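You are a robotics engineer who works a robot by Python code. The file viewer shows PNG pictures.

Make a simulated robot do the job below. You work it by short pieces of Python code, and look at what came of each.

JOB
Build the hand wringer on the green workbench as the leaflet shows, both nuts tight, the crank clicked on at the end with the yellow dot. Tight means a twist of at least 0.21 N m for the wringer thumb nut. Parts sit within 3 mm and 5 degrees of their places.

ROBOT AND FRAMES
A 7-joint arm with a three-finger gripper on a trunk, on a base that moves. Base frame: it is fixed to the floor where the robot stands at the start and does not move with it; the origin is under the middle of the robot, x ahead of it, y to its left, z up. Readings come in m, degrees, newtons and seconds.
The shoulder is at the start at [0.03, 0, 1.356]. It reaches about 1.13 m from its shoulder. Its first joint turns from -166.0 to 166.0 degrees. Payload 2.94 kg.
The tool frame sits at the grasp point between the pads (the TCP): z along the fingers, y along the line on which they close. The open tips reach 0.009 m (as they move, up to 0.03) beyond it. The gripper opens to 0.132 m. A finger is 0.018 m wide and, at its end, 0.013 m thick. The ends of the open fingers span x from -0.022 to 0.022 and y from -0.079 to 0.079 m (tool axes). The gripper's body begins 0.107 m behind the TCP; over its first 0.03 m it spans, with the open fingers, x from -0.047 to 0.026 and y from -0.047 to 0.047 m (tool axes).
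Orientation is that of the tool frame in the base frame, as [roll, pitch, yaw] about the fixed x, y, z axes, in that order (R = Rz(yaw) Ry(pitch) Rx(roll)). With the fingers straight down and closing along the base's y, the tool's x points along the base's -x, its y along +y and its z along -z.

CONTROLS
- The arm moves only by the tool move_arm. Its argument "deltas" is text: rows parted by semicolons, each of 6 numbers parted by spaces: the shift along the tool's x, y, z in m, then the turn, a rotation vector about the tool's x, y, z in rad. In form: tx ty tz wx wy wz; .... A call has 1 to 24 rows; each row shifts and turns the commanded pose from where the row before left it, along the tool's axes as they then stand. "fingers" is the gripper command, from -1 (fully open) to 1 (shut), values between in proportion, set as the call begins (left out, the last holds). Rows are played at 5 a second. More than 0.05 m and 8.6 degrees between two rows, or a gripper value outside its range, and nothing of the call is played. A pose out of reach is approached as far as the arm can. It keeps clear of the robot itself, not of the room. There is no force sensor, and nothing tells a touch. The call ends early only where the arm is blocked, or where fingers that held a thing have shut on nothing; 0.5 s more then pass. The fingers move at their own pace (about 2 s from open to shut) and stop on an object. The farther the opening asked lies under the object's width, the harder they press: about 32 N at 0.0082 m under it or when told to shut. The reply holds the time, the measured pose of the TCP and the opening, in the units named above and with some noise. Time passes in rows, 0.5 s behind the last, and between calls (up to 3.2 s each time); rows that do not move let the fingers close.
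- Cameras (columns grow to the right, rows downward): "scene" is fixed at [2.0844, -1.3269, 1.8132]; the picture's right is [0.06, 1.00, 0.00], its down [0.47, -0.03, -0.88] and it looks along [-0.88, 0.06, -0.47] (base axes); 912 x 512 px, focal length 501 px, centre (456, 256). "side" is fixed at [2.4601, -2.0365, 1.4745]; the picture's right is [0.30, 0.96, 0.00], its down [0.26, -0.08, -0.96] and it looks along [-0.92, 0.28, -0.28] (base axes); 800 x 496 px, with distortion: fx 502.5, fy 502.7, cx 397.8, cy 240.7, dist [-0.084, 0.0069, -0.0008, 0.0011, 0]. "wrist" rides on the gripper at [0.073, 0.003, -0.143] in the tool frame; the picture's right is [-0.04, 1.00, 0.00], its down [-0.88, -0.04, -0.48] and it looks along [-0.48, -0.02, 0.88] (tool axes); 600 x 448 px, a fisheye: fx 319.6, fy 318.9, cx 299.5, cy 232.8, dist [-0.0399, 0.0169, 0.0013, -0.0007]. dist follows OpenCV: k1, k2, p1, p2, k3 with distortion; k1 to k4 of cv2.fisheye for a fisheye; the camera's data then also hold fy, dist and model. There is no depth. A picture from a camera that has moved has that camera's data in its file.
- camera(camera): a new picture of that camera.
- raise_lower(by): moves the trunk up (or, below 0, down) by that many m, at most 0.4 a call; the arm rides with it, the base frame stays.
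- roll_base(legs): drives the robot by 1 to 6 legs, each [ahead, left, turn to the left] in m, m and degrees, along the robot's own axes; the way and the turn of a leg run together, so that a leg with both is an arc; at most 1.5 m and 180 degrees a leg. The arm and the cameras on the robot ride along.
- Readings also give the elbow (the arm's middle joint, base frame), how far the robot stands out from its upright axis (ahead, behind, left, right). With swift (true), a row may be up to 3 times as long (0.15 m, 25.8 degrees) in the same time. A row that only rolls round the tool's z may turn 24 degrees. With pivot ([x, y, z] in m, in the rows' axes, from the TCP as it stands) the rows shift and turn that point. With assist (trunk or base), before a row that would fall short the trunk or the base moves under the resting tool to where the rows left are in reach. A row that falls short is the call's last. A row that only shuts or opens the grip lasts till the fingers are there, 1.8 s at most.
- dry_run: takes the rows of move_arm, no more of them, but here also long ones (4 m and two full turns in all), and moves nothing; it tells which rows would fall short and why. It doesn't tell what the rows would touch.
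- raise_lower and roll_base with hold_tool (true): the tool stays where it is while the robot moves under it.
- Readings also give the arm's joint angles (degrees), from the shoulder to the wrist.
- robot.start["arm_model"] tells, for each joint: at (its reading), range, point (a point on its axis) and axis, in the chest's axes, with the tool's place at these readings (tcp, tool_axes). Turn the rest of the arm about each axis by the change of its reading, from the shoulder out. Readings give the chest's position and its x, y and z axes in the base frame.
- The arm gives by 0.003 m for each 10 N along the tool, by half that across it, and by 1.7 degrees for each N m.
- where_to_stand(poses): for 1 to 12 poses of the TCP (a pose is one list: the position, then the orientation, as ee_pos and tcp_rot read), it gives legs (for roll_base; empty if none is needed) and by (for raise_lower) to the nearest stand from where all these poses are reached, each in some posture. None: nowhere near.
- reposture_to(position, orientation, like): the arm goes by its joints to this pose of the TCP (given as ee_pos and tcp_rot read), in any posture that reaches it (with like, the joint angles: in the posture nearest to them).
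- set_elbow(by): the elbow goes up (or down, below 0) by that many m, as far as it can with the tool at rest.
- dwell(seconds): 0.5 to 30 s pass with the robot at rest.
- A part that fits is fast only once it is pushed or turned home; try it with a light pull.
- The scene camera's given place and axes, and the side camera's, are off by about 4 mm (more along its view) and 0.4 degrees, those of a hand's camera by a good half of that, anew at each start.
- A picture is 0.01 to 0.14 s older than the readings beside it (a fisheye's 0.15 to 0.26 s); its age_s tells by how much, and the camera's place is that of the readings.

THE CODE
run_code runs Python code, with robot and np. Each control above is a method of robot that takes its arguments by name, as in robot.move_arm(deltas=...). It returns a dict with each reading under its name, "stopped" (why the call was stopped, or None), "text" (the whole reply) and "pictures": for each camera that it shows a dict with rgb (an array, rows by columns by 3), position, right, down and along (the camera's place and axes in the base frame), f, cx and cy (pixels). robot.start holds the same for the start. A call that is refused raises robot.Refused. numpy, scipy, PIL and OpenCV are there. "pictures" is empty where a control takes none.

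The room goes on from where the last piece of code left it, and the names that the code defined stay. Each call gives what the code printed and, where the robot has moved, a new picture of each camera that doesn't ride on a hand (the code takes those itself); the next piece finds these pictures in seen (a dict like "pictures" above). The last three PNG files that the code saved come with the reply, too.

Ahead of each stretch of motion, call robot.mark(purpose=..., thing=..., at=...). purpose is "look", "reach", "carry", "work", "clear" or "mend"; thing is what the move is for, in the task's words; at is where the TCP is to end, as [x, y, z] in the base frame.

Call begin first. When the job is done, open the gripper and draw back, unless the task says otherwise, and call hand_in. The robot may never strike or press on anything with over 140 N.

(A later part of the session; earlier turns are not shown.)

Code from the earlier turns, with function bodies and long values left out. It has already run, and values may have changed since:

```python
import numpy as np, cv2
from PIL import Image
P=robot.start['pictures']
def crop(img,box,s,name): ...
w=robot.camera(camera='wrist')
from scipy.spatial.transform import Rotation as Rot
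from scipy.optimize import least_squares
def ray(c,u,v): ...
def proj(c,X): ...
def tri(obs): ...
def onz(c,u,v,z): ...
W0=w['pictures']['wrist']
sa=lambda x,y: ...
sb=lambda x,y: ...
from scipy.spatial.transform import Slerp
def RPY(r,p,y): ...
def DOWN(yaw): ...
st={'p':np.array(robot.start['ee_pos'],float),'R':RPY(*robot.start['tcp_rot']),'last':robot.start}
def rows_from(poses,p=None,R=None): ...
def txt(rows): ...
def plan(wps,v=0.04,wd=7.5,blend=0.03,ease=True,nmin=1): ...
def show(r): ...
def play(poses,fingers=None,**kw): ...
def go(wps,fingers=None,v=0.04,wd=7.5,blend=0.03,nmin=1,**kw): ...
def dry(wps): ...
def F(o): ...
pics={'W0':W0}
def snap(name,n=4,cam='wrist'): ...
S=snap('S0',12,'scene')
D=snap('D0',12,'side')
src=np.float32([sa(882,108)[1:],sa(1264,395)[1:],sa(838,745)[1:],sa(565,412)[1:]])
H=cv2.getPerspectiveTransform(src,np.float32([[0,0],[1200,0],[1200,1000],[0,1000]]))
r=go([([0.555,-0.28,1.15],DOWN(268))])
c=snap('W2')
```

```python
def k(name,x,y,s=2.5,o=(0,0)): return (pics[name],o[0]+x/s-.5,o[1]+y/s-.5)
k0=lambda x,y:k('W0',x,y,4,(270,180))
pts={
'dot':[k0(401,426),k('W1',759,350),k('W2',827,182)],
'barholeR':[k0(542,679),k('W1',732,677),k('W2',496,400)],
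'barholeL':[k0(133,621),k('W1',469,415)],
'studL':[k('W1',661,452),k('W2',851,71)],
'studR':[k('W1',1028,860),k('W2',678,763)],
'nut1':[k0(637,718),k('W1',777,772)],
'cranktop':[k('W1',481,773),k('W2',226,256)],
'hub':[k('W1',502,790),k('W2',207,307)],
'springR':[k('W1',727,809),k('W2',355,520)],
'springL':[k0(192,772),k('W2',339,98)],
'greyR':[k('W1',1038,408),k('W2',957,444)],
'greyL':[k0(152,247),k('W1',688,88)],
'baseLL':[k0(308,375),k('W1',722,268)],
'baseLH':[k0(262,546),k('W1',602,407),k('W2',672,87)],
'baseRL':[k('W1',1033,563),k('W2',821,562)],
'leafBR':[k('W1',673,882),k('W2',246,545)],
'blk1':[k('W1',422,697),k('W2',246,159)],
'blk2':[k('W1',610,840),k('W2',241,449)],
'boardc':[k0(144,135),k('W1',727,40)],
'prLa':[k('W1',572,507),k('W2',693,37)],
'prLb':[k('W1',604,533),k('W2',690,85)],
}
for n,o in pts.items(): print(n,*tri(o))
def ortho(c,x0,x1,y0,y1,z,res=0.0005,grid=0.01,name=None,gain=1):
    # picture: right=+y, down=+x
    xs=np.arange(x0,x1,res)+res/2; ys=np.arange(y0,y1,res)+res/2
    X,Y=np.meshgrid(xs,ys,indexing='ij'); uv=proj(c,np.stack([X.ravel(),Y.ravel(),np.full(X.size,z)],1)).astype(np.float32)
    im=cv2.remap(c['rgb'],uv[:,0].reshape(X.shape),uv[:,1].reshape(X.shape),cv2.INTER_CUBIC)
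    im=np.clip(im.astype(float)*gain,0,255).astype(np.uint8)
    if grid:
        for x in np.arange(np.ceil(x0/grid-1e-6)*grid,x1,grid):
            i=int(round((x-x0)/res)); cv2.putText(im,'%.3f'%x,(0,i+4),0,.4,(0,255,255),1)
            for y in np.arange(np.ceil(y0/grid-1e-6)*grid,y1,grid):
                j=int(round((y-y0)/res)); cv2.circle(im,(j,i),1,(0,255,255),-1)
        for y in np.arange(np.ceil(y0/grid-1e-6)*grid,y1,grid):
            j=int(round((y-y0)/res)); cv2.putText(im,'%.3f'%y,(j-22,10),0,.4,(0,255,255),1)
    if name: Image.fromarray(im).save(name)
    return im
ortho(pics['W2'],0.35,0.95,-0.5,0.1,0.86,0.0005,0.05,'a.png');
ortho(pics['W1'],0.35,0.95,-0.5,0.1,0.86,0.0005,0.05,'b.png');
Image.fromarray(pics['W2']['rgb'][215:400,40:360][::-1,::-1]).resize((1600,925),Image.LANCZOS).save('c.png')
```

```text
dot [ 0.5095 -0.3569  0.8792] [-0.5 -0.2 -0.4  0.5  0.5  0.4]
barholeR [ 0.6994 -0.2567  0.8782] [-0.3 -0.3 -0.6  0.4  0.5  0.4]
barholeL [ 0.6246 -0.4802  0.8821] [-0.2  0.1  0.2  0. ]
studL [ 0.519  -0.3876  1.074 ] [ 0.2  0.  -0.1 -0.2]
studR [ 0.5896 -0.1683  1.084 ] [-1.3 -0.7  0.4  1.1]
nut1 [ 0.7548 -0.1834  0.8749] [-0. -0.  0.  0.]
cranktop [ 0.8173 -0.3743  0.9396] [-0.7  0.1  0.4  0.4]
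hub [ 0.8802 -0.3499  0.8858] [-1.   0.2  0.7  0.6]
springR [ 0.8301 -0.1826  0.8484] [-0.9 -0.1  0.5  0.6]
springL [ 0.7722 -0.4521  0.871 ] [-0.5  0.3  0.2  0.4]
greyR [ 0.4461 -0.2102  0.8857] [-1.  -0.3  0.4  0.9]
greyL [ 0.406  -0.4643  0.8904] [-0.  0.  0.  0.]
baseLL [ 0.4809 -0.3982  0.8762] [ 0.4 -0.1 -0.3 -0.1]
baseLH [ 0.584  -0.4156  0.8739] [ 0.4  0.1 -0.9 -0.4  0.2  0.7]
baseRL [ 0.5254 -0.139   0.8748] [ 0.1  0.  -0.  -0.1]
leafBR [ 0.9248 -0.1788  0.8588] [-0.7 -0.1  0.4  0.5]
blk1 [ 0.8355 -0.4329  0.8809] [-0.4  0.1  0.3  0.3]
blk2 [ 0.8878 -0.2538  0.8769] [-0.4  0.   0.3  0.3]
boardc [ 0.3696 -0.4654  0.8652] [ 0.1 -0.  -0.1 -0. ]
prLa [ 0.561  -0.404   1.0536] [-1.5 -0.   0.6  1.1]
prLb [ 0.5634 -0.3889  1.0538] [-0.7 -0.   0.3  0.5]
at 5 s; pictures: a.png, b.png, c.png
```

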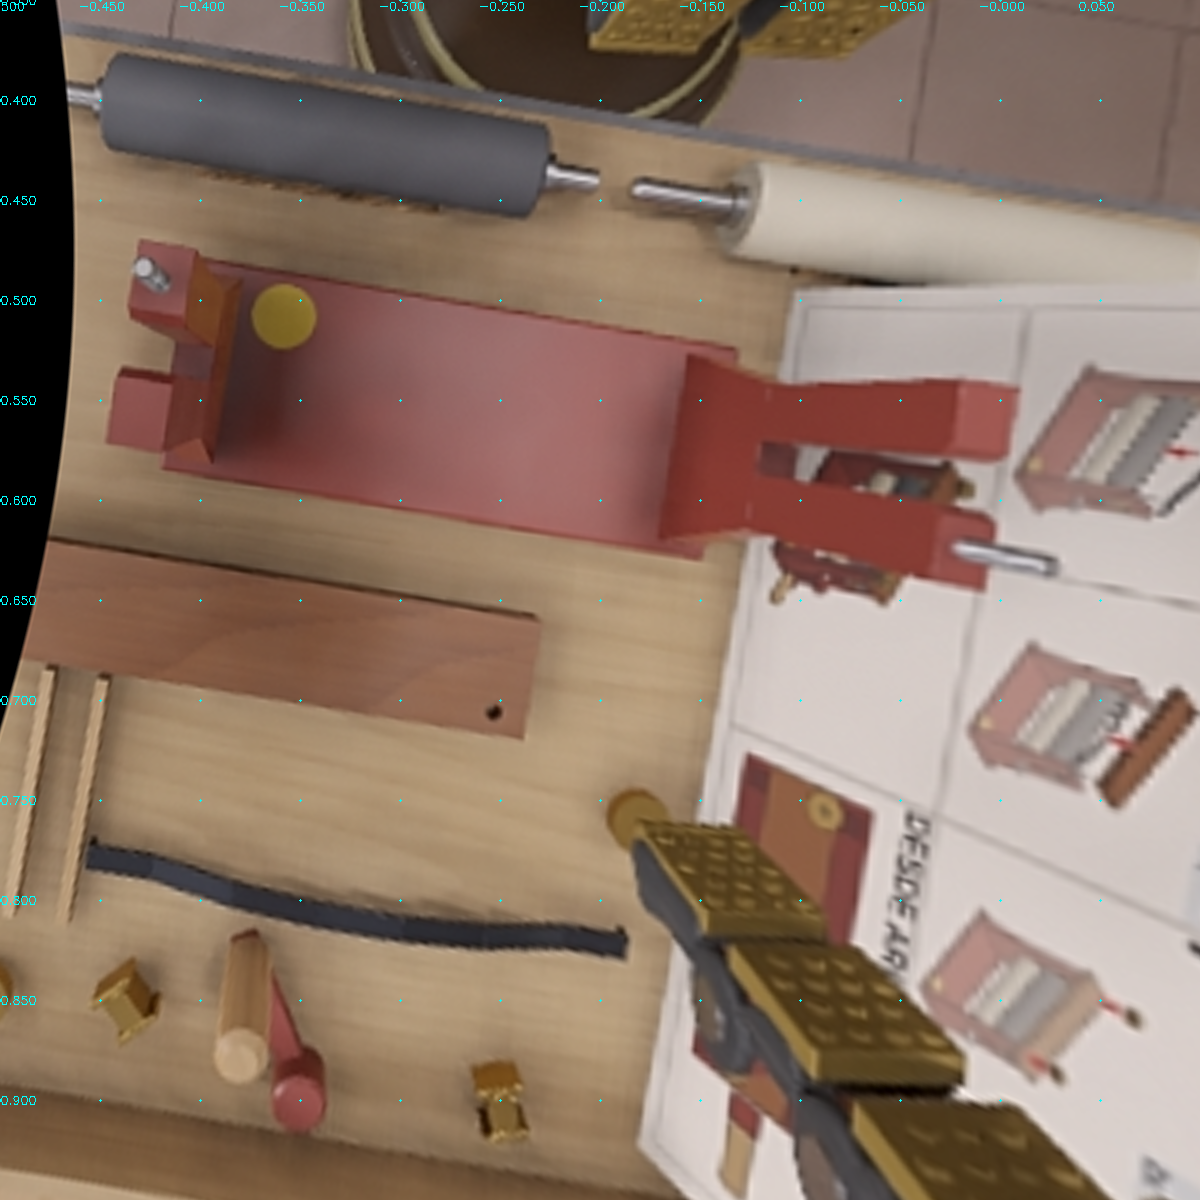

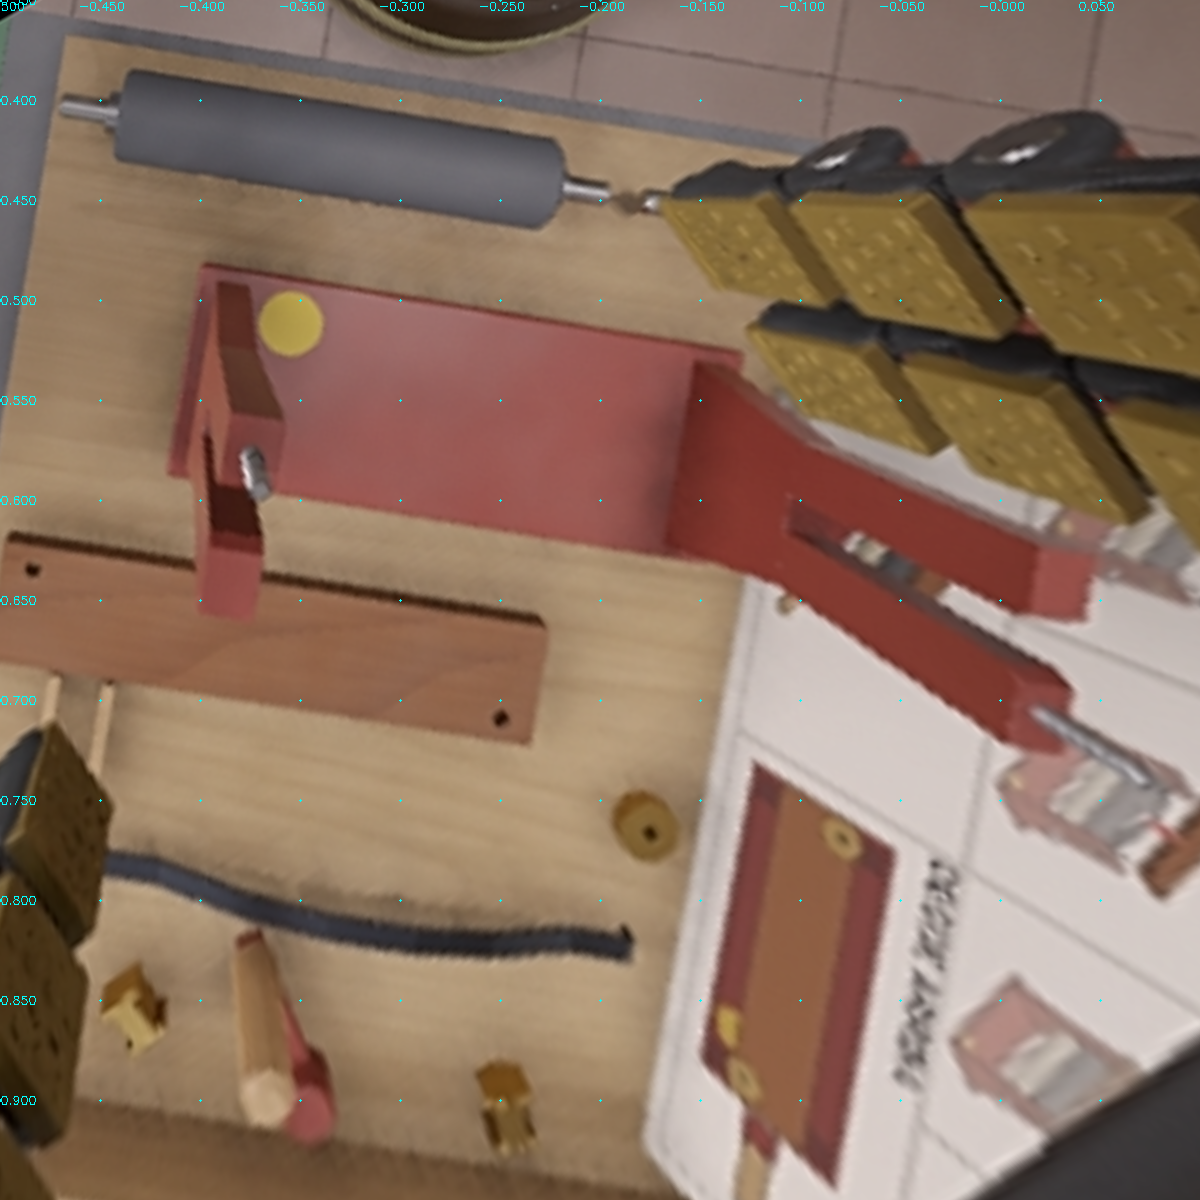

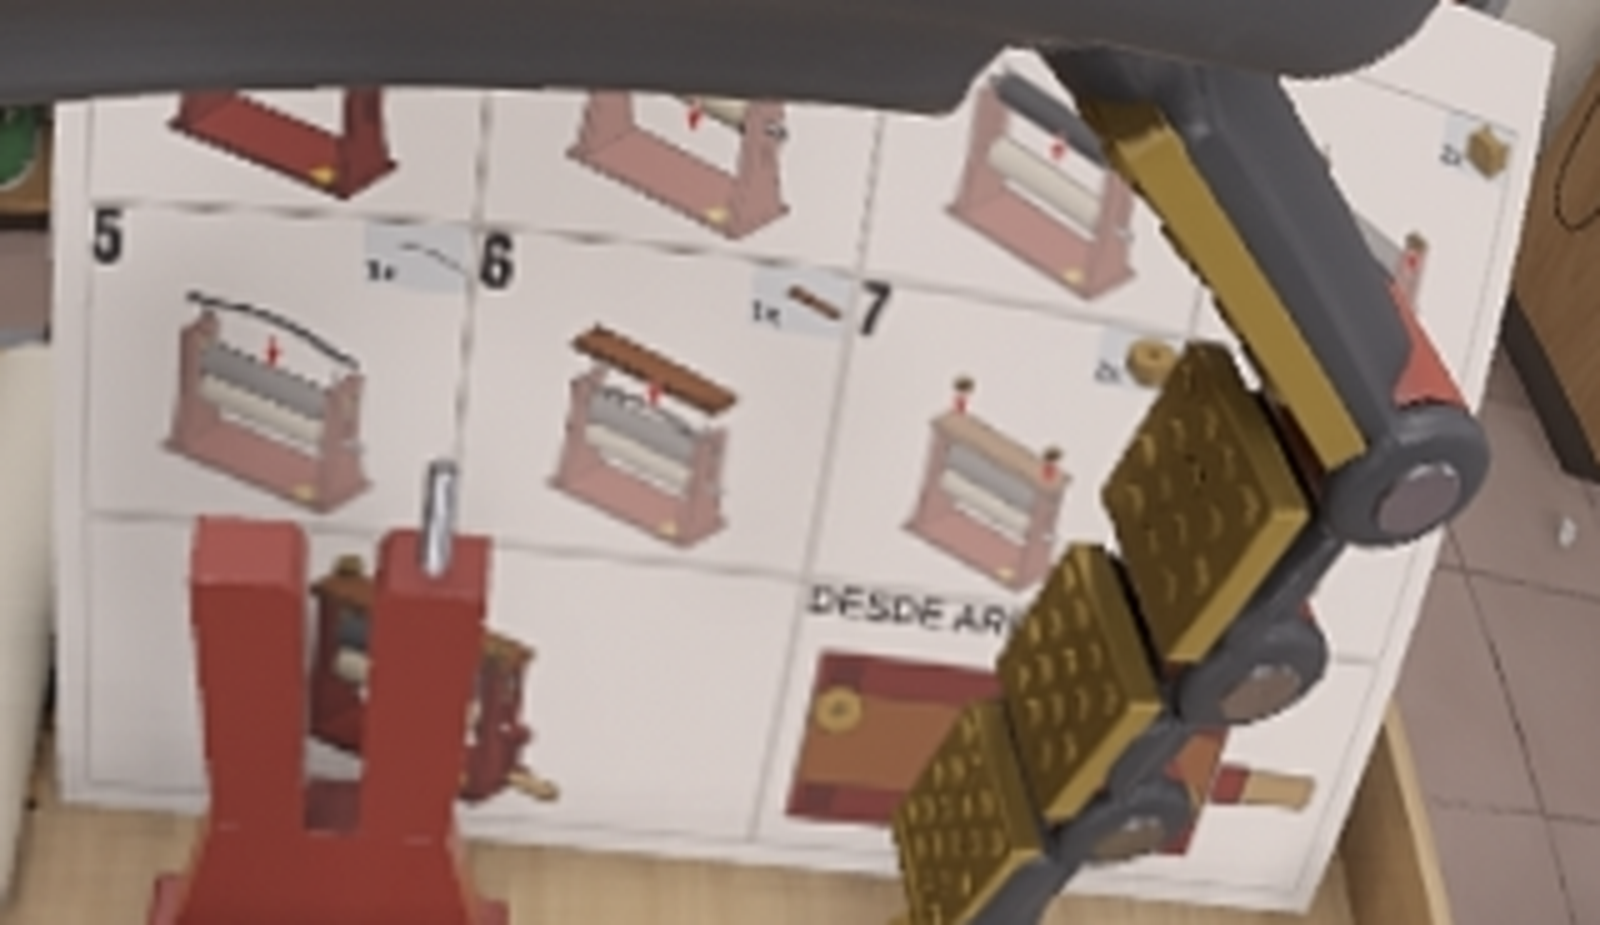

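```python
ang=np.radians(9.5); U=np.array([np.sin(ang),np.cos(ang),0]); Wv=np.array([np.cos(ang),-np.sin(ang),0]); Z=np.array([0,0,1.])
def wu(X): X=np.array(X); return np.array([X@Wv,X@U,X[2]]).round(4)
def B(w,u,z): return w*Wv+u*U+z*Z
lp={'6':[k('W1',1100,879),k('W2',651,869),k0(1015,722)],'5':[k0(1122,572),k('W2',846,882)],'1':[k0(1255,678),k('W1',1315,897)],
'nutpic':[k('W1',875,821),k('W2',481,645)],'BR':pts['leafBR']}
LL=[]
for n,o in lp.items():
    X,e=tri(o); print(n,wu(X),e); LL.append(wu(X))
LL=np.array(LL); a=np.polyfit(LL[:,1],LL[:,2],1); print(a,np.degrees(np.arctan(a[0])))
def onplane(ob,p0,n):
    o,d=ray(*ob); return o+d*((p0-o)@n)/(d@n)
nL=Z-a[0]*U
for q in [k('W2',868,600),k('W2',873,750),k('W2',874,940),k('W2',125,975),k('W1',1366,940)]:
    print(wu(onplane(q,B(0,0,a[1]),nL)))
for n,o in pts.items(): print(n,wu(tri(o)[0]))
print('white',[wu(onz(*k('W2',x,y),0.885)) for x,y in [(950,474),(934,552),(900,558),(968,570),(912,820)]])
# tool-frame camera
def toolcam(c,p,R):
    t=dict(c); t['position']=R.inv().apply(c['position']-p)
    for kk in ['right','down','along']: t[kk]=R.inv().apply(c[kk])
    return t
TC=toolcam(pics['W2'],np.array(r['ee_pos']),RPY(*r['tcp_rot'])); print(TC['position'],TC['right'],TC['down'],TC['along'])
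for nm,x,y,s in [('R1 tip a',1063,439,1),('R1 tip b',1053,513,1),('R2 tip a',1047,552,1),('R2 tip b',1039,617,1),('L tip a',441,522,-1),('L tip b',454,590,-1),('R1 root a',1270,632,1),('R1 root b',1232,733,1)]:
    print(nm,onplane((TC,x/2.5-.5,y/2.5-.5),np.array([0,s*0.066,0]),np.array([0,1.,0])).round(4))
crop(pics['W2']['rgb'],(330,170,430,345),8,'a.png')
crop(seen['side']['rgb'],(600,105,680,185),12,'b.png')
crop(seen['scene']['rgb'],(690,130,790,240),10,'c.png')
```

```text
6 [0.6242 0.0626 1.0216] [-1.1  0.2  0.6  0.6 -0.  -0.4]
5 [0.5228 0.0629 1.0223] [-0.3 -0.1  0.   0.2]
1 [0.52   0.1016 1.1019] [-0.2 -0.1  0.1  0.1]
nutpic [0.7394 0.0026 0.9139] [-0.5 -0.2  0.2  0.4]
BR [ 0.9416 -0.0237  0.8588] [-0.7 -0.1  0.4  0.5]
[1.90566087 0.90518677] 62.31165223989657
[ 0.5068 -0.0214  0.8645]
[0.5072 0.0257 0.9542]
[0.508  0.0766 1.0511]
[0.9329 0.119  1.1319]
[0.5081 0.1213 1.1364]
dot [ 0.5614 -0.2679  0.8792]
barholeR [ 0.7322 -0.1377  0.8782]
barholeL [ 0.6953 -0.3705  0.8821]
studL [ 0.5759 -0.2966  1.074 ]
studR [ 0.6093 -0.0687  1.084 ]
nut1 [ 0.7747 -0.0563  0.8749]
cranktop [ 0.8679 -0.2343  0.9396]
hub [ 0.9259 -0.1998  0.8858]
springR [ 0.8489 -0.0431  0.8484]
springL [ 0.8362 -0.3184  0.871 ]
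greyR [ 0.4747 -0.1337  0.8857]
greyL [ 0.4771 -0.3909  0.8904]
baseLL [ 0.54   -0.3134  0.8762]
baseLH [ 0.6446 -0.3135  0.8739]
baseRL [ 0.5411 -0.0504  0.8748]
leafBR [ 0.9416 -0.0237  0.8588]
blk1 [ 0.8955 -0.2891  0.8809]
blk2 [ 0.9175 -0.1038  0.8769]
boardc [ 0.4413 -0.398   0.8652]
prLa [ 0.62   -0.3059  1.0536]
prLb [ 0.6199 -0.2906  1.0538]
white [array([ 0.4763, -0.1167,  0.885 ]), array([ 0.4768, -0.0676,  0.885 ]), array([ 0.4965, -0.0619,  0.885 ]), array([ 0.4535, -0.0577,  0.885 ]), array([0.4469, 0.1495, 0.885 ])]
[ 0.07334931  0.00356641 -0.14292435] [-0.04500181  0.99896703  0.00132089] [-0.87873337 -0.03893049 -0.47564031] [-0.47507864 -0.02242221  0.87966504]
R1 tip a [0.0237 0.066  0.0067]
R1 tip b [0.0063 0.066  0.0078]
R2 tip a [-0.0034  0.066   0.0085]
R2 tip b [-0.0198  0.066   0.0077]
L tip a [ 0.011  -0.066   0.0057]
L tip b [-0.005  -0.066   0.0044]
R1 root a [ 0.0256  0.066  -0.0727]
R1 root b [ 0.0089  0.066  -0.0717]
at 5 s; pictures: a.png, b.png, c.png
```

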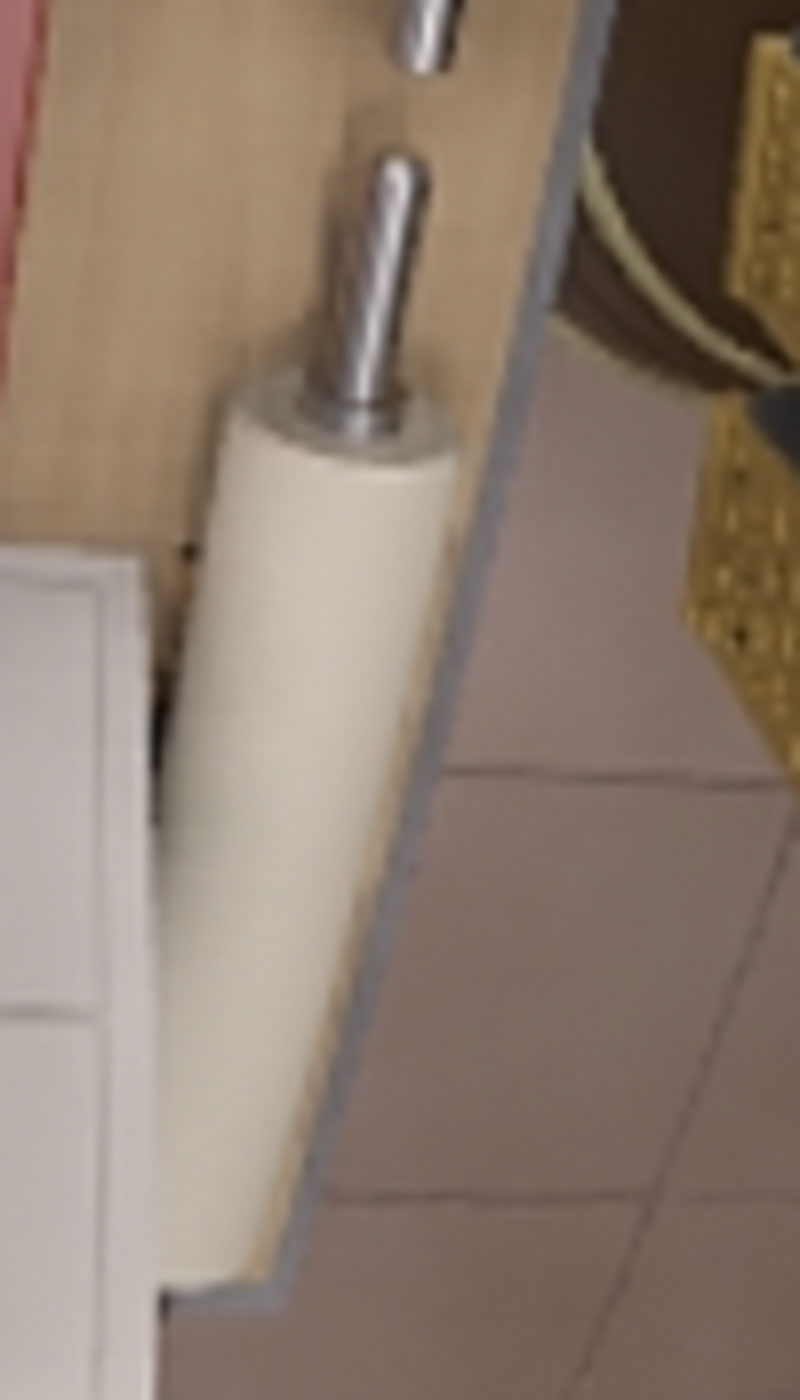

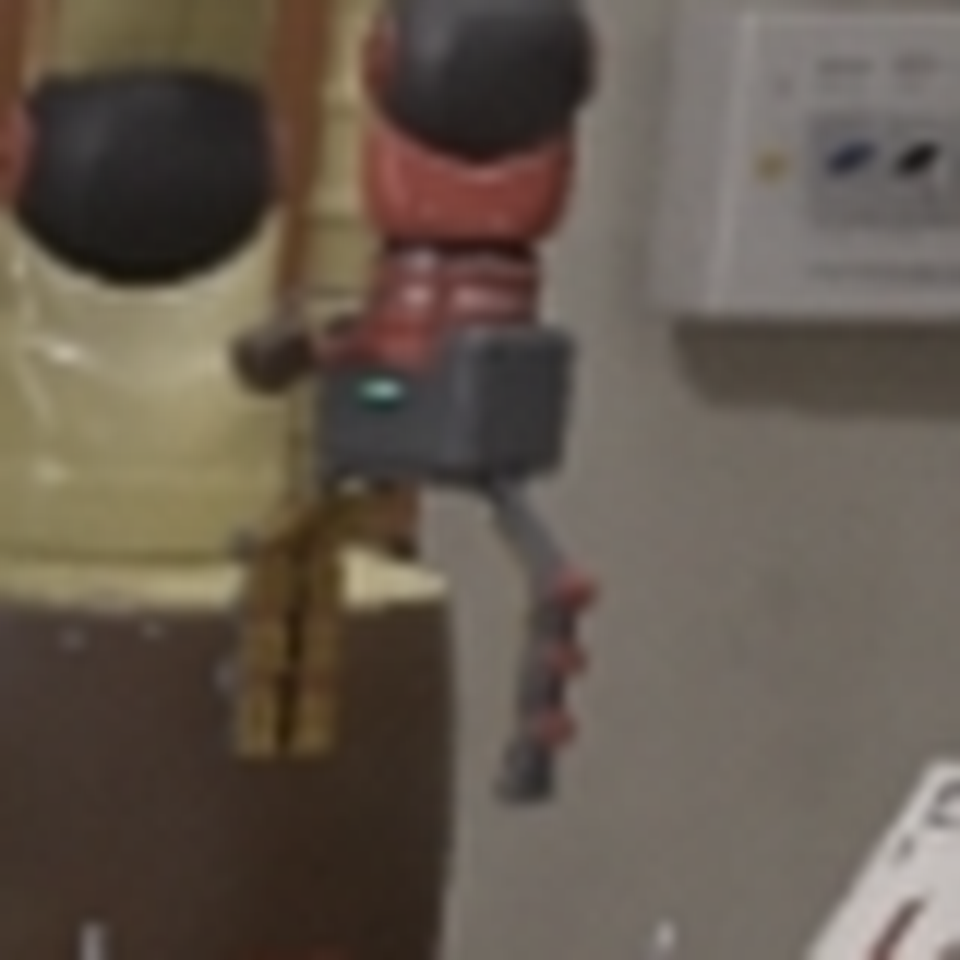

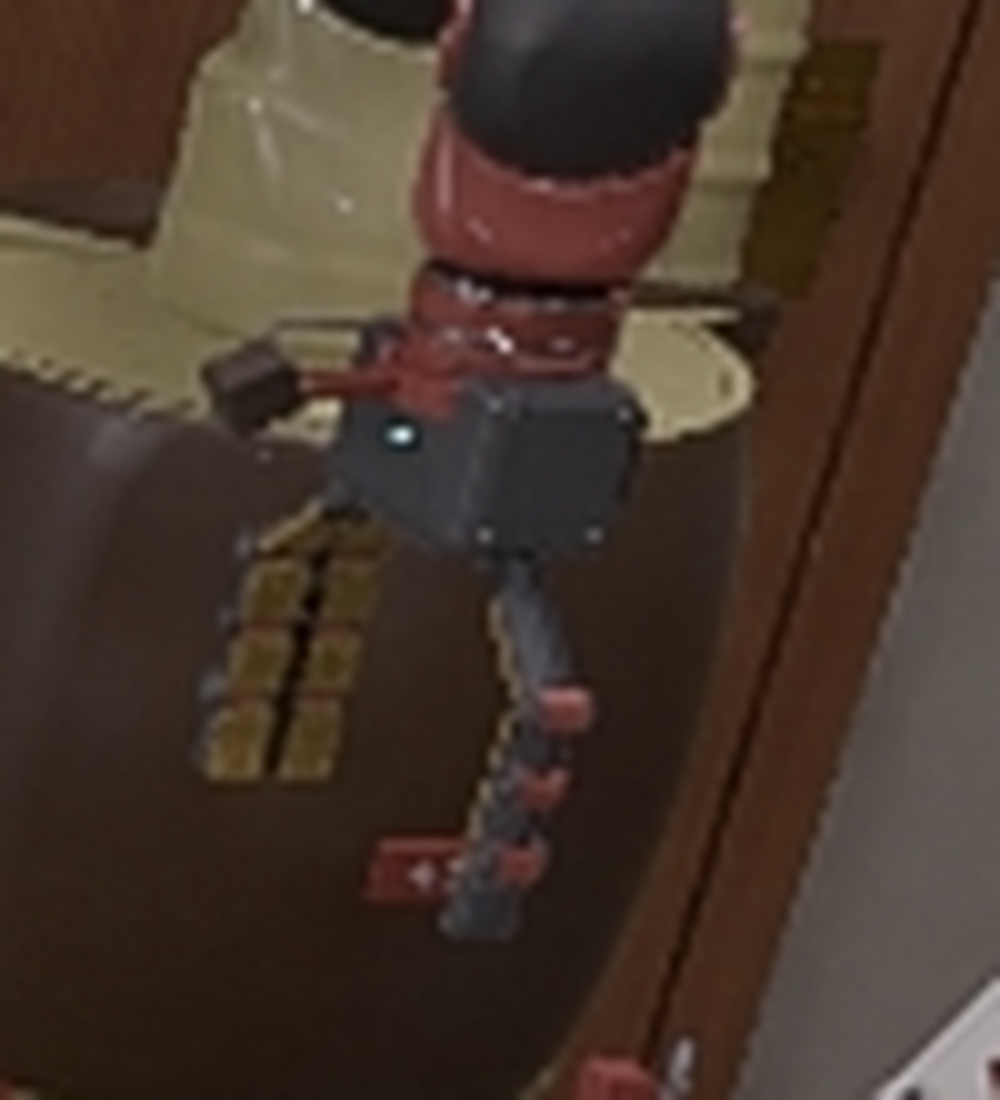

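```python
YAW=260.5
def tilt(axis,deg,R): return Rot.from_rotvec(np.array(axis)*np.radians(deg))*R
Rg=tilt(U,-17,DOWN(YAW)); zt=Rg.apply([0,0,1]); print(wu(zt))
ax=B(0.476,0.045,0.886); pg=ax-0.023*zt
wps=[(B(0.44,-0.01,1.13),tilt(U,-12,DOWN(YAW))),(pg-0.12*zt,Rg)]
d=dry(wps+[(pg,Rg)])
if 'every row' in d['text'] and wu(zt)[0]>0:
    robot.mark(purpose='reach',thing='white lower roller',at=list(pg))
    r=go(wps,fingers=F(0.056),blend=0.06)
    c=snap('W3'); crop(c['rgb'],(0,0,600,448),2.5,'a.png'); print(r['text'])
```

```text
[ 0.2924 -0.     -0.9563]
every row is in reach
t 8.7 pos [0.4329, -0.0302, 1.0244] rot [-162.7, -0.1, -99.4] open 0.0559 J [3.0, -19.7, 77.0, 101.8, -28.1, 4.0, -56.0] stopped None
   err mm [-2.8 -2.9  1.6] deg [-0.15 -0.28  0.1 ]
clock: 8.7
ee_pos: [0.4329, -0.0302, 1.0244]
tcp_rot: [-162.7, -0.1, -99.4]
opening: 0.0559
joint angles: [3.0, -19.7, 77.0, 101.8, -28.1, 4.0, -56.0]
elbow: [0.1653, -0.007, 1.6515]
joints allow a turn about the tool's z of: [250.0, -250.0]
trunk travel left (down, up): [-0.42, 0.12]
robot x, y, heading: [-0.0004, 0.0026, -0.0]
stands out: [0.481, 0.27, 0.27, 0.27]
chest position: [0.0044, 0.0009, 1.3558]
chest axes: [[1.0, 0.0, -0.0027], [0.0, 1.0, -0.0007], [0.0027, 0.0007, 1.0]]
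at 9 s; pictures: scene, side, a.png
```

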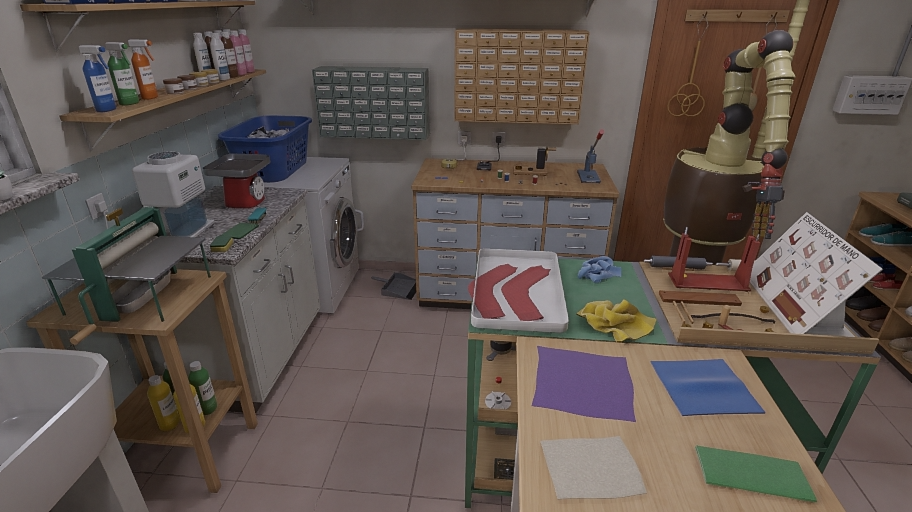

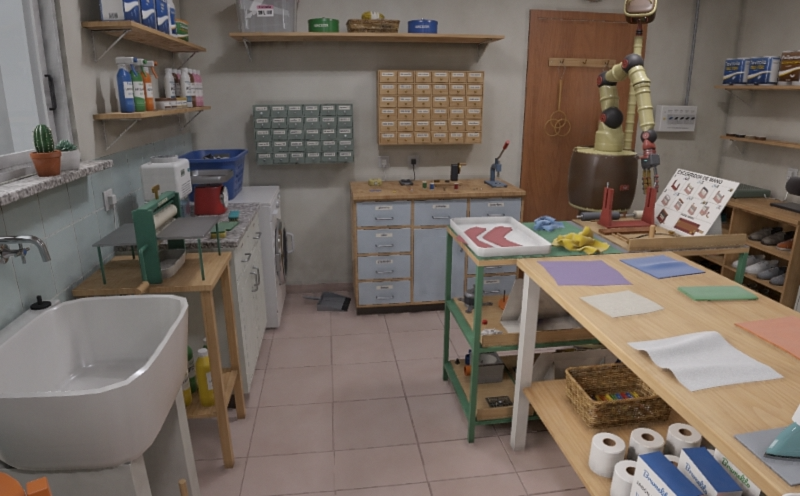

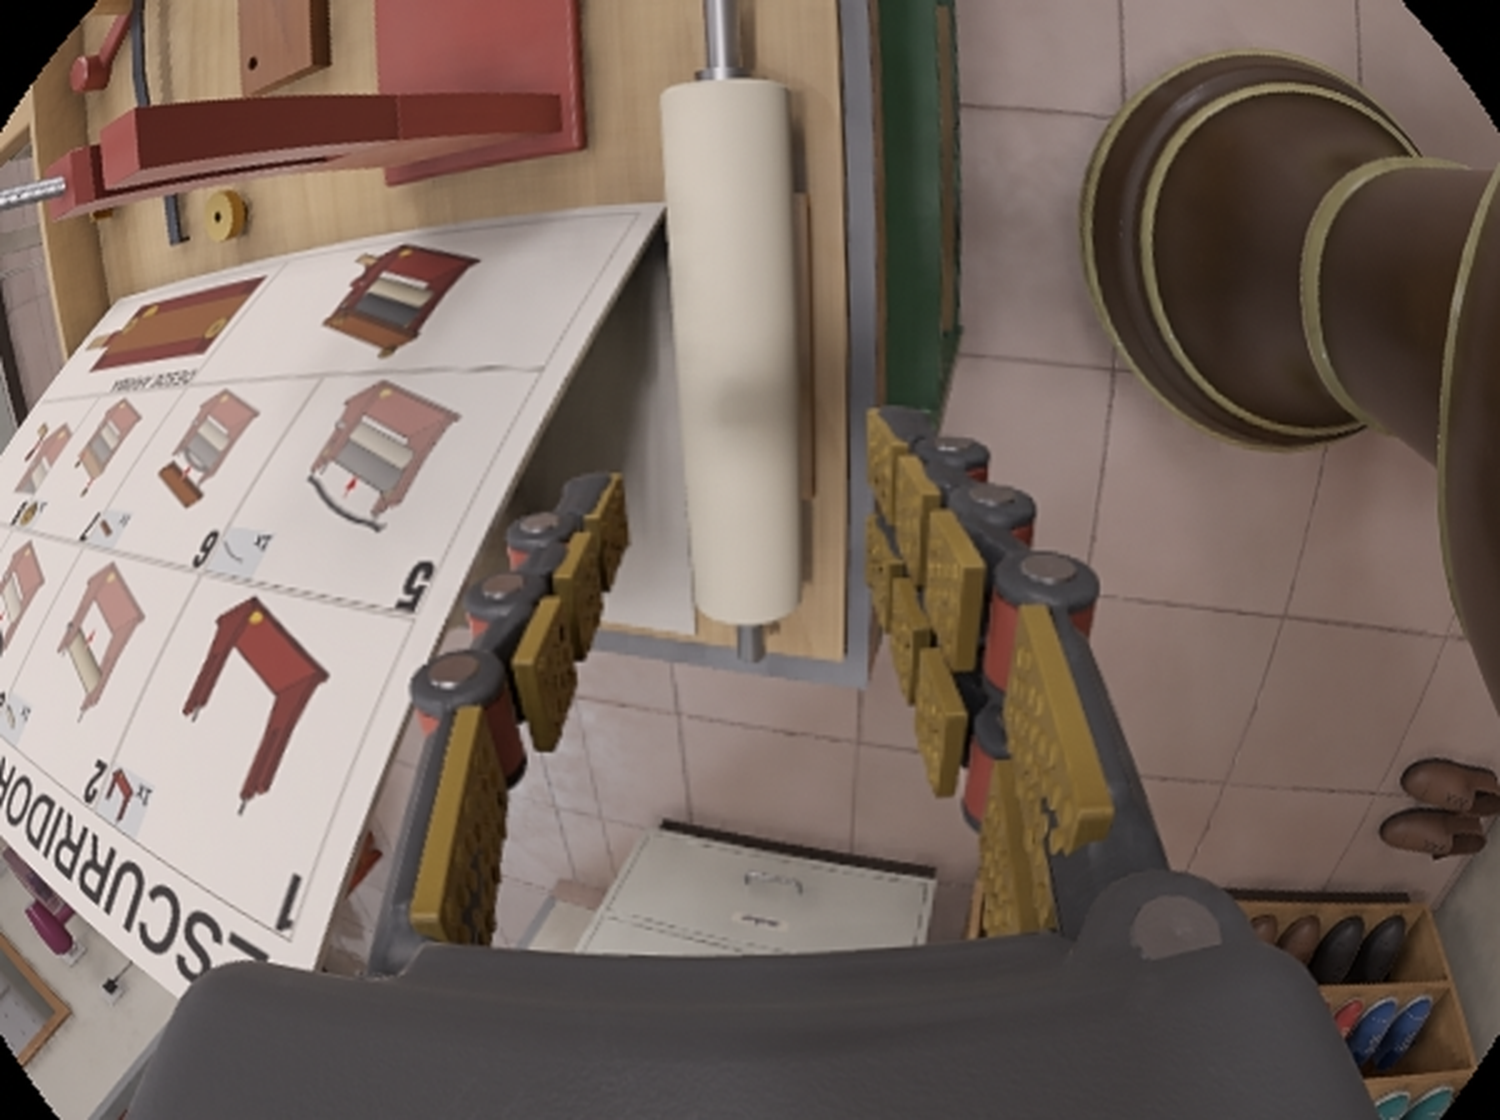

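```python
pics['W0']['mp']=np.array(robot.start['ee_pos']); pics['W0']['mR']=RPY(*robot.start['tcp_rot'])
for n,p_,r_ in [('W1',[0.498,-0.3681,1.1634],[-179.8,0.1,-145.2]),('W2',[0.5549,-0.2803,1.1538],[-179.9,-0.3,-92.2]),('W3',r['ee_pos'],r['tcp_rot'])]:
    pics[n]['mp']=np.array(p_); pics[n]['mR']=RPY(*r_)
for n in ['W0','W1','W2','W3']:
    t=toolcam(pics[n],pics[n]['mp'],pics[n]['mR']); print(n,t['position'].round(4),t['right'].round(4),t['along'].round(4))
pts['barholeR'].append(k('W3',252,63)); pts['nut1'].append(k('W3',218,216)); pts['baseRL'].append(k('W3',579,148)); pts['hub'].append(k('W3',82,72))
pts['leafBR'].append(k('W3',117,298))
pts['6']=lp['6']+[k('W3',206,550)]; pts['5']=lp['5']+[k('W3',414,585)]; pts['1']=lp['1']+[k('W3',289,903)]; pts['nutpic']=lp['nutpic']+[k('W3',216,327)]
pts['dot1']=[k0(1089,682),k('W2',789,938),k('W3',256,618)]
pts['prRa']=[k('W1',1068,786),k('W2',802,740),k('W3',136,177)]
pts['prRb']=[k('W2',805,709),k('W3',137,106)]
pts['baseRH']=[k('W2',645,548),k('W3',386,184)]
def sheet(pts,name,h=9,s=8,ncol=10):
    tiles=[]
    for n,obs in pts.items():
        for i,(c,u,v) in enumerate(obs):
            M=np.float32([[s,0,(h-u)*s],[0,s,(h-v)*s]])
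            t=cv2.warpAffine(c['rgb'],M,(2*h*s,2*h*s),flags=cv2.INTER_CUBIC)
            cv2.drawMarker(t,(h*s,h*s),(0,255,255),cv2.MARKER_CROSS,8,1); cv2.putText(t,'%s.%d'%(n,i),(2,12),0,.42,(0,255,0),1); t[0]=0;t[:,0]=0
            tiles.append(t)
    while len(tiles)%ncol: tiles.append(tiles[0]*0)
    Image.fromarray(np.vstack([np.hstack(tiles[i:i+ncol]) for i in range(0,len(tiles),ncol)])).save(name)
sheet(pts,'a.png')
for n,o in pts.items(): X,e=tri(o); print(n,wu(X),e)
```

```text
W0 [ 0.0742  0.002  -0.145 ] [-0.0436  0.9991  0.0024] [-0.4771 -0.023   0.8786]
W1 [ 0.0719  0.0029 -0.1434] [-4.200e-02  9.991e-01 -1.000e-04] [-0.4727 -0.0198  0.881 ]
W2 [ 0.0733  0.0036 -0.1429] [-0.045   0.999   0.0013] [-0.4751 -0.0224  0.8797]
W3 [ 0.0726  0.0037 -0.1437] [-4.280e-02  9.991e-01 -4.000e-04] [-0.4774 -0.0201  0.8785]
dot [ 0.5614 -0.2679  0.8792] [-0.5 -0.2 -0.4  0.5  0.5  0.4]
barholeR [ 0.73   -0.1397  0.8829] [-0.3  0.7 -0.7  0.6  1.  -0.1  0.4  0.3]
barholeL [ 0.6953 -0.3705  0.8821] [-0.2  0.1  0.2  0. ]
studL [ 0.5759 -0.2966  1.074 ] [ 0.2  0.  -0.1 -0.2]
studR [ 0.6093 -0.0687  1.084 ] [-1.3 -0.7  0.4  1.1]
nut1 [ 0.7675 -0.063   0.8858] [-0.   1.6  0.2 -0.   0.9 -0.2]
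cranktop [ 0.8679 -0.2343  0.9396] [-0.7  0.1  0.4  0.4]
hub [ 0.9228 -0.201   0.8883] [-1.1 -0.1  1.2  0.  -0.6  0.8]
springR [ 0.8489 -0.0431  0.8484] [-0.9 -0.1  0.5  0.6]
springL [ 0.8362 -0.3184  0.871 ] [-0.5  0.3  0.2  0.4]
greyR [ 0.4747 -0.1337  0.8857] [-1.  -0.3  0.4  0.9]
greyL [ 0.4771 -0.3909  0.8904] [-0.  0.  0.  0.]
baseLL [ 0.54   -0.3134  0.8762] [ 0.4 -0.1 -0.3 -0.1]
baseLH [ 0.6446 -0.3135  0.8739] [ 0.4  0.1 -0.9 -0.4  0.2  0.7]
baseRL [ 0.5412 -0.0533  0.8796] [-0.1  0.3  0.4 -0.4 -0.   0.2]
leafBR [ 0.9253 -0.0352  0.8774] [-0.9  0.7  1.  -0.3 -0.1  0.4]
blk1 [ 0.8955 -0.2891  0.8809] [-0.4  0.1  0.3  0.3]
blk2 [ 0.9175 -0.1038  0.8769] [-0.4  0.   0.3  0.3]
boardc [ 0.4413 -0.398   0.8652] [ 0.1 -0.  -0.1 -0. ]
prLa [ 0.62   -0.3059  1.0536] [-1.5 -0.   0.6  1.1]
prLb [ 0.6199 -0.2906  1.0538] [-0.7 -0.   0.3  0.5]
6 [0.6231 0.0575 1.0254] [-1.3  0.4  1.3  0.3 -0.6  0.8  0.4  0.2]
5 [0.5231 0.0586 1.0252] [-1.   1.2  0.5 -0.2  0.3  0.3]
1 [0.5197 0.0997 1.1026] [-0.4  0.2  0.2 -0.   0.1  0.1]
nutpic [ 0.7352 -0.0043  0.9225] [-0.8  0.3  0.8 -0.1 -0.1  0.4]
dot1 [0.556  0.0559 1.0574] [ 5.6 -1.4 -0.8 -5.5 -1.7  1.1]
prRa [ 0.5696 -0.0611  1.055 ] [ 6.8 -6.4 -6.5 -0.7 -1.9 -0.2]
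prRb [ 0.5636 -0.0772  1.0553] [ 0.5 -0.7 -0.3  0.4]
baseRH [ 0.6444 -0.0537  0.8787] [ 0.4 -0.6 -0.3  0.5]
at 9 s; pictures: a.png
```

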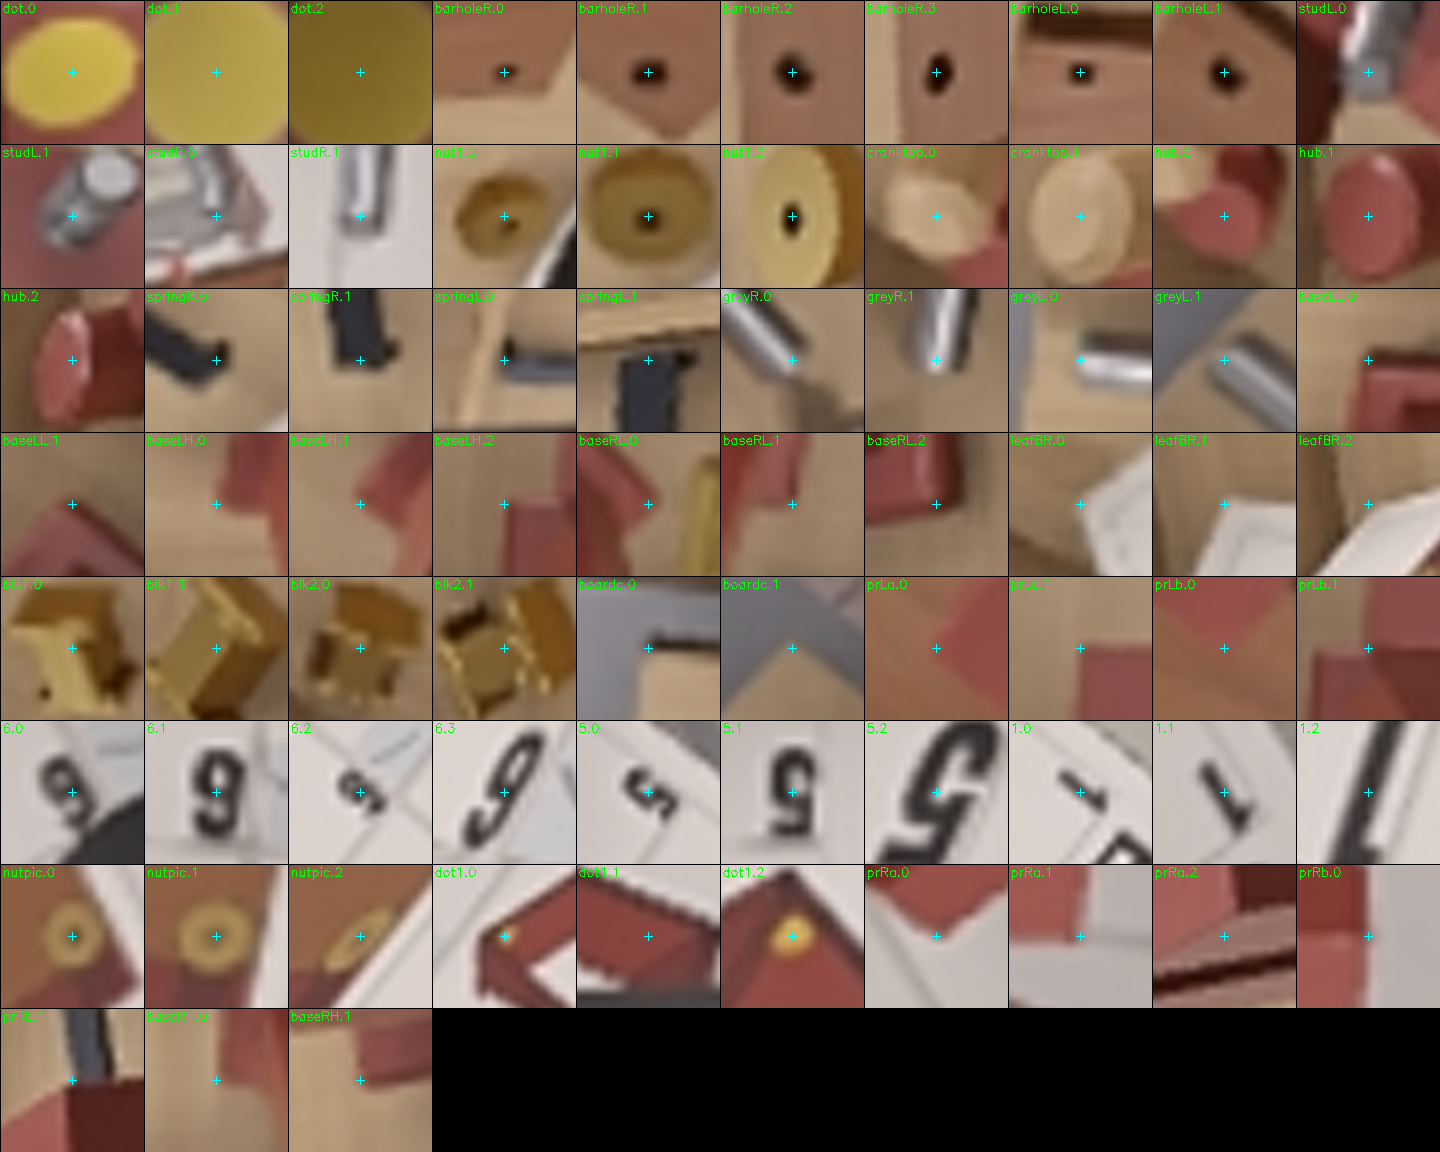

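```python
pts['dot1'][1]=k('W2',738,913); del pts['prRa']; pts['studL']=[k('W1',661,454),k('W2',863,58)]
good=['dot','barholeR','barholeL','studL','nut1','cranktop','hub','baseLL','baseLH','baseRL','leafBR','boardc','prLa','prLb','6','5','1','nutpic','dot1','prRb','baseRH']
def adj(c,x):
    t=dict(c); A=np.array([c['right'],c['down'],c['along']]).T
    t['position']=c['position']+A@x[:3]; A2=A@Rot.from_rotvec(x[3:6]).as_matrix()
    t['right'],t['down'],t['along']=A2.T
    return t
def BA(names,pv=0,verbose=True):
    cams=[]; 
    for n in names:
        for c,u,v in pts[n]:
            if not any(c is q for q in cams): cams.append(c)
    idx=lambda c:[i for i,q in enumerate(cams) if q is c][0]
    X0=np.array([tri(pts[n])[0] for n in names]); nc=len(cams) if pv else 0
    def f(x):
        cs=[adj(c,x[:6]+(x[6+6*i:12+6*i] if pv else 0)) for i,c in enumerate(cams)]; X=x[6+6*nc:].reshape(-1,3)
        e=[(proj(cs[idx(c)],X[i])-[u,v])/0.3 for i,n in enumerate(names) for c,u,v in pts[n]]
        e+=[x[:3]/0.0025,x[3:6]/np.radians(.25)]
        if pv: e+=[(x[6:6+6*nc].reshape(-1,6)/(pv*np.array([.0007]*3+[.002]*3))).ravel()]
        return np.concatenate(e)
    s=least_squares(f,np.r_[np.zeros(6+6*nc),X0.ravel()],loss='soft_l1',x_scale=0.001)
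    sd=np.sqrt(np.diag(np.linalg.inv(s.jac.T@s.jac)))
    print('mount',(s.x[:3]*1000).round(2),np.degrees(s.x[3:6]).round(3),'sd',(sd[:3]*1000).round(2),np.degrees(sd[3:6]).round(3),'rms px',np.sqrt(np.mean(s.fun**2))*.3)
    if pv: print((s.x[6:6+6*nc].reshape(-1,6)*1000).round(1))
    if verbose:
        for n,X in zip(names,s.x[6+6*nc:].reshape(-1,3)): print(n,wu(X))
    return s.x[:6]
mx=BA(good); BA(good,1,False)
ts=[toolcam(pics[n],pics[n]['mp'],pics[n]['mR']) for n in ['W0','W1','W2','W3']]
TC=dict(ts[0])
for kk in ['position','right','down','along']: TC[kk]=np.mean([t[kk] for t in ts],0)
print(TC['position'])
T2=adj(TC,mx)
for nm,x,y,s in [('R1 tip a',1063,439,.066),('R1 tip b',1053,513,.066),('R2 tip a',1047,552,.066),('R2 tip b',1039,617,.066),('L tip a',441,522,-.066),('L tip b',454,590,-.066),('R1 root a',1270,632,.066),('R1 root b',1232,733,.066),
  ('R1 tip a',868,411,.028),('R1 tip b',867,478,.028),('R2 tip a',867,515,.028),('R2 tip b',867,578,.028),('L tip a',622,474,-.028),('L tip b',629,537,-.028)]:
    print(nm,onplane((T2,x/2.5-.5,y/2.5-.5),np.array([0,s,0]),np.array([0,1.,0])).round(4))
```

```text
mount [ 0.29  3.77 -0.67] [-0.122  0.199 -0.4  ] sd [0.68 1.11 1.62] [0.071 0.059 0.108] rms px 0.28018183188936163
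dot [ 0.5621 -0.265   0.8851]
barholeR [ 0.7301 -0.1348  0.8856]
barholeL [ 0.6978 -0.3662  0.8862]
studL [ 0.5742 -0.295   1.0895]
nut1 [ 0.7694 -0.0572  0.8875]
cranktop [ 0.8634 -0.2294  0.948 ]
hub [ 0.9238 -0.1946  0.8904]
baseLL [ 0.5426 -0.3103  0.8799]
baseLH [ 0.6445 -0.3095  0.8803]
baseRL [ 0.5402 -0.0493  0.8824]
leafBR [ 0.9247 -0.0282  0.8796]
boardc [ 0.4448 -0.3957  0.8682]
prLa [ 0.6199 -0.3021  1.0599]
prLb [ 0.6196 -0.287   1.0601]
6 [0.6215 0.062  1.0279]
5 [0.5206 0.0618 1.0285]
1 [0.5191 0.105  1.1044]
nutpic [0.7342 0.0011 0.9249]
dot1 [0.576  0.0715 1.0448]
prRb [ 0.562  -0.0729  1.058 ]
baseRH [ 0.6427 -0.049   0.8819]
mount [0.31 1.16 0.06] [-0.111  0.077 -0.088] sd [1.35 1.58 2.14] [0.123 0.137 0.183] rms px 0.22081625195316876
[[ 0.4 -0.1  0.4 -0.4 -0.7  0.3]
 [-0.7 -0.  -0.4  0.4 -0.5  1. ]
 [ 0.1 -0.1  0.1  0.3  0.8 -0.3]
 [ 0.1  0.3 -0.1 -0.7  0.8 -1.6]]
[ 0.07300785  0.00303032 -0.14376398]
R1 tip a [0.0206 0.066  0.0031]
R1 tip b [0.0035 0.066  0.0038]
R2 tip a [-0.0062  0.066   0.0042]
R2 tip b [-0.0222  0.066   0.003 ]
L tip a [ 0.0064 -0.066   0.0028]
L tip b [-0.0098 -0.066   0.0018]
R1 root a [ 0.0228  0.066  -0.0761]
R1 root b [ 0.0062  0.066  -0.0754]
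R1 tip a [0.019  0.028  0.0279]
R1 tip b [0.0027 0.028  0.0275]
R2 tip a [-0.0061  0.028   0.0259]
R2 tip b [-0.0212  0.028   0.0224]
L tip a [ 0.0082 -0.028   0.0209]
L tip b [-0.0076 -0.028   0.0211]
at 9 s; pictures: none, as the robot has not moved
```

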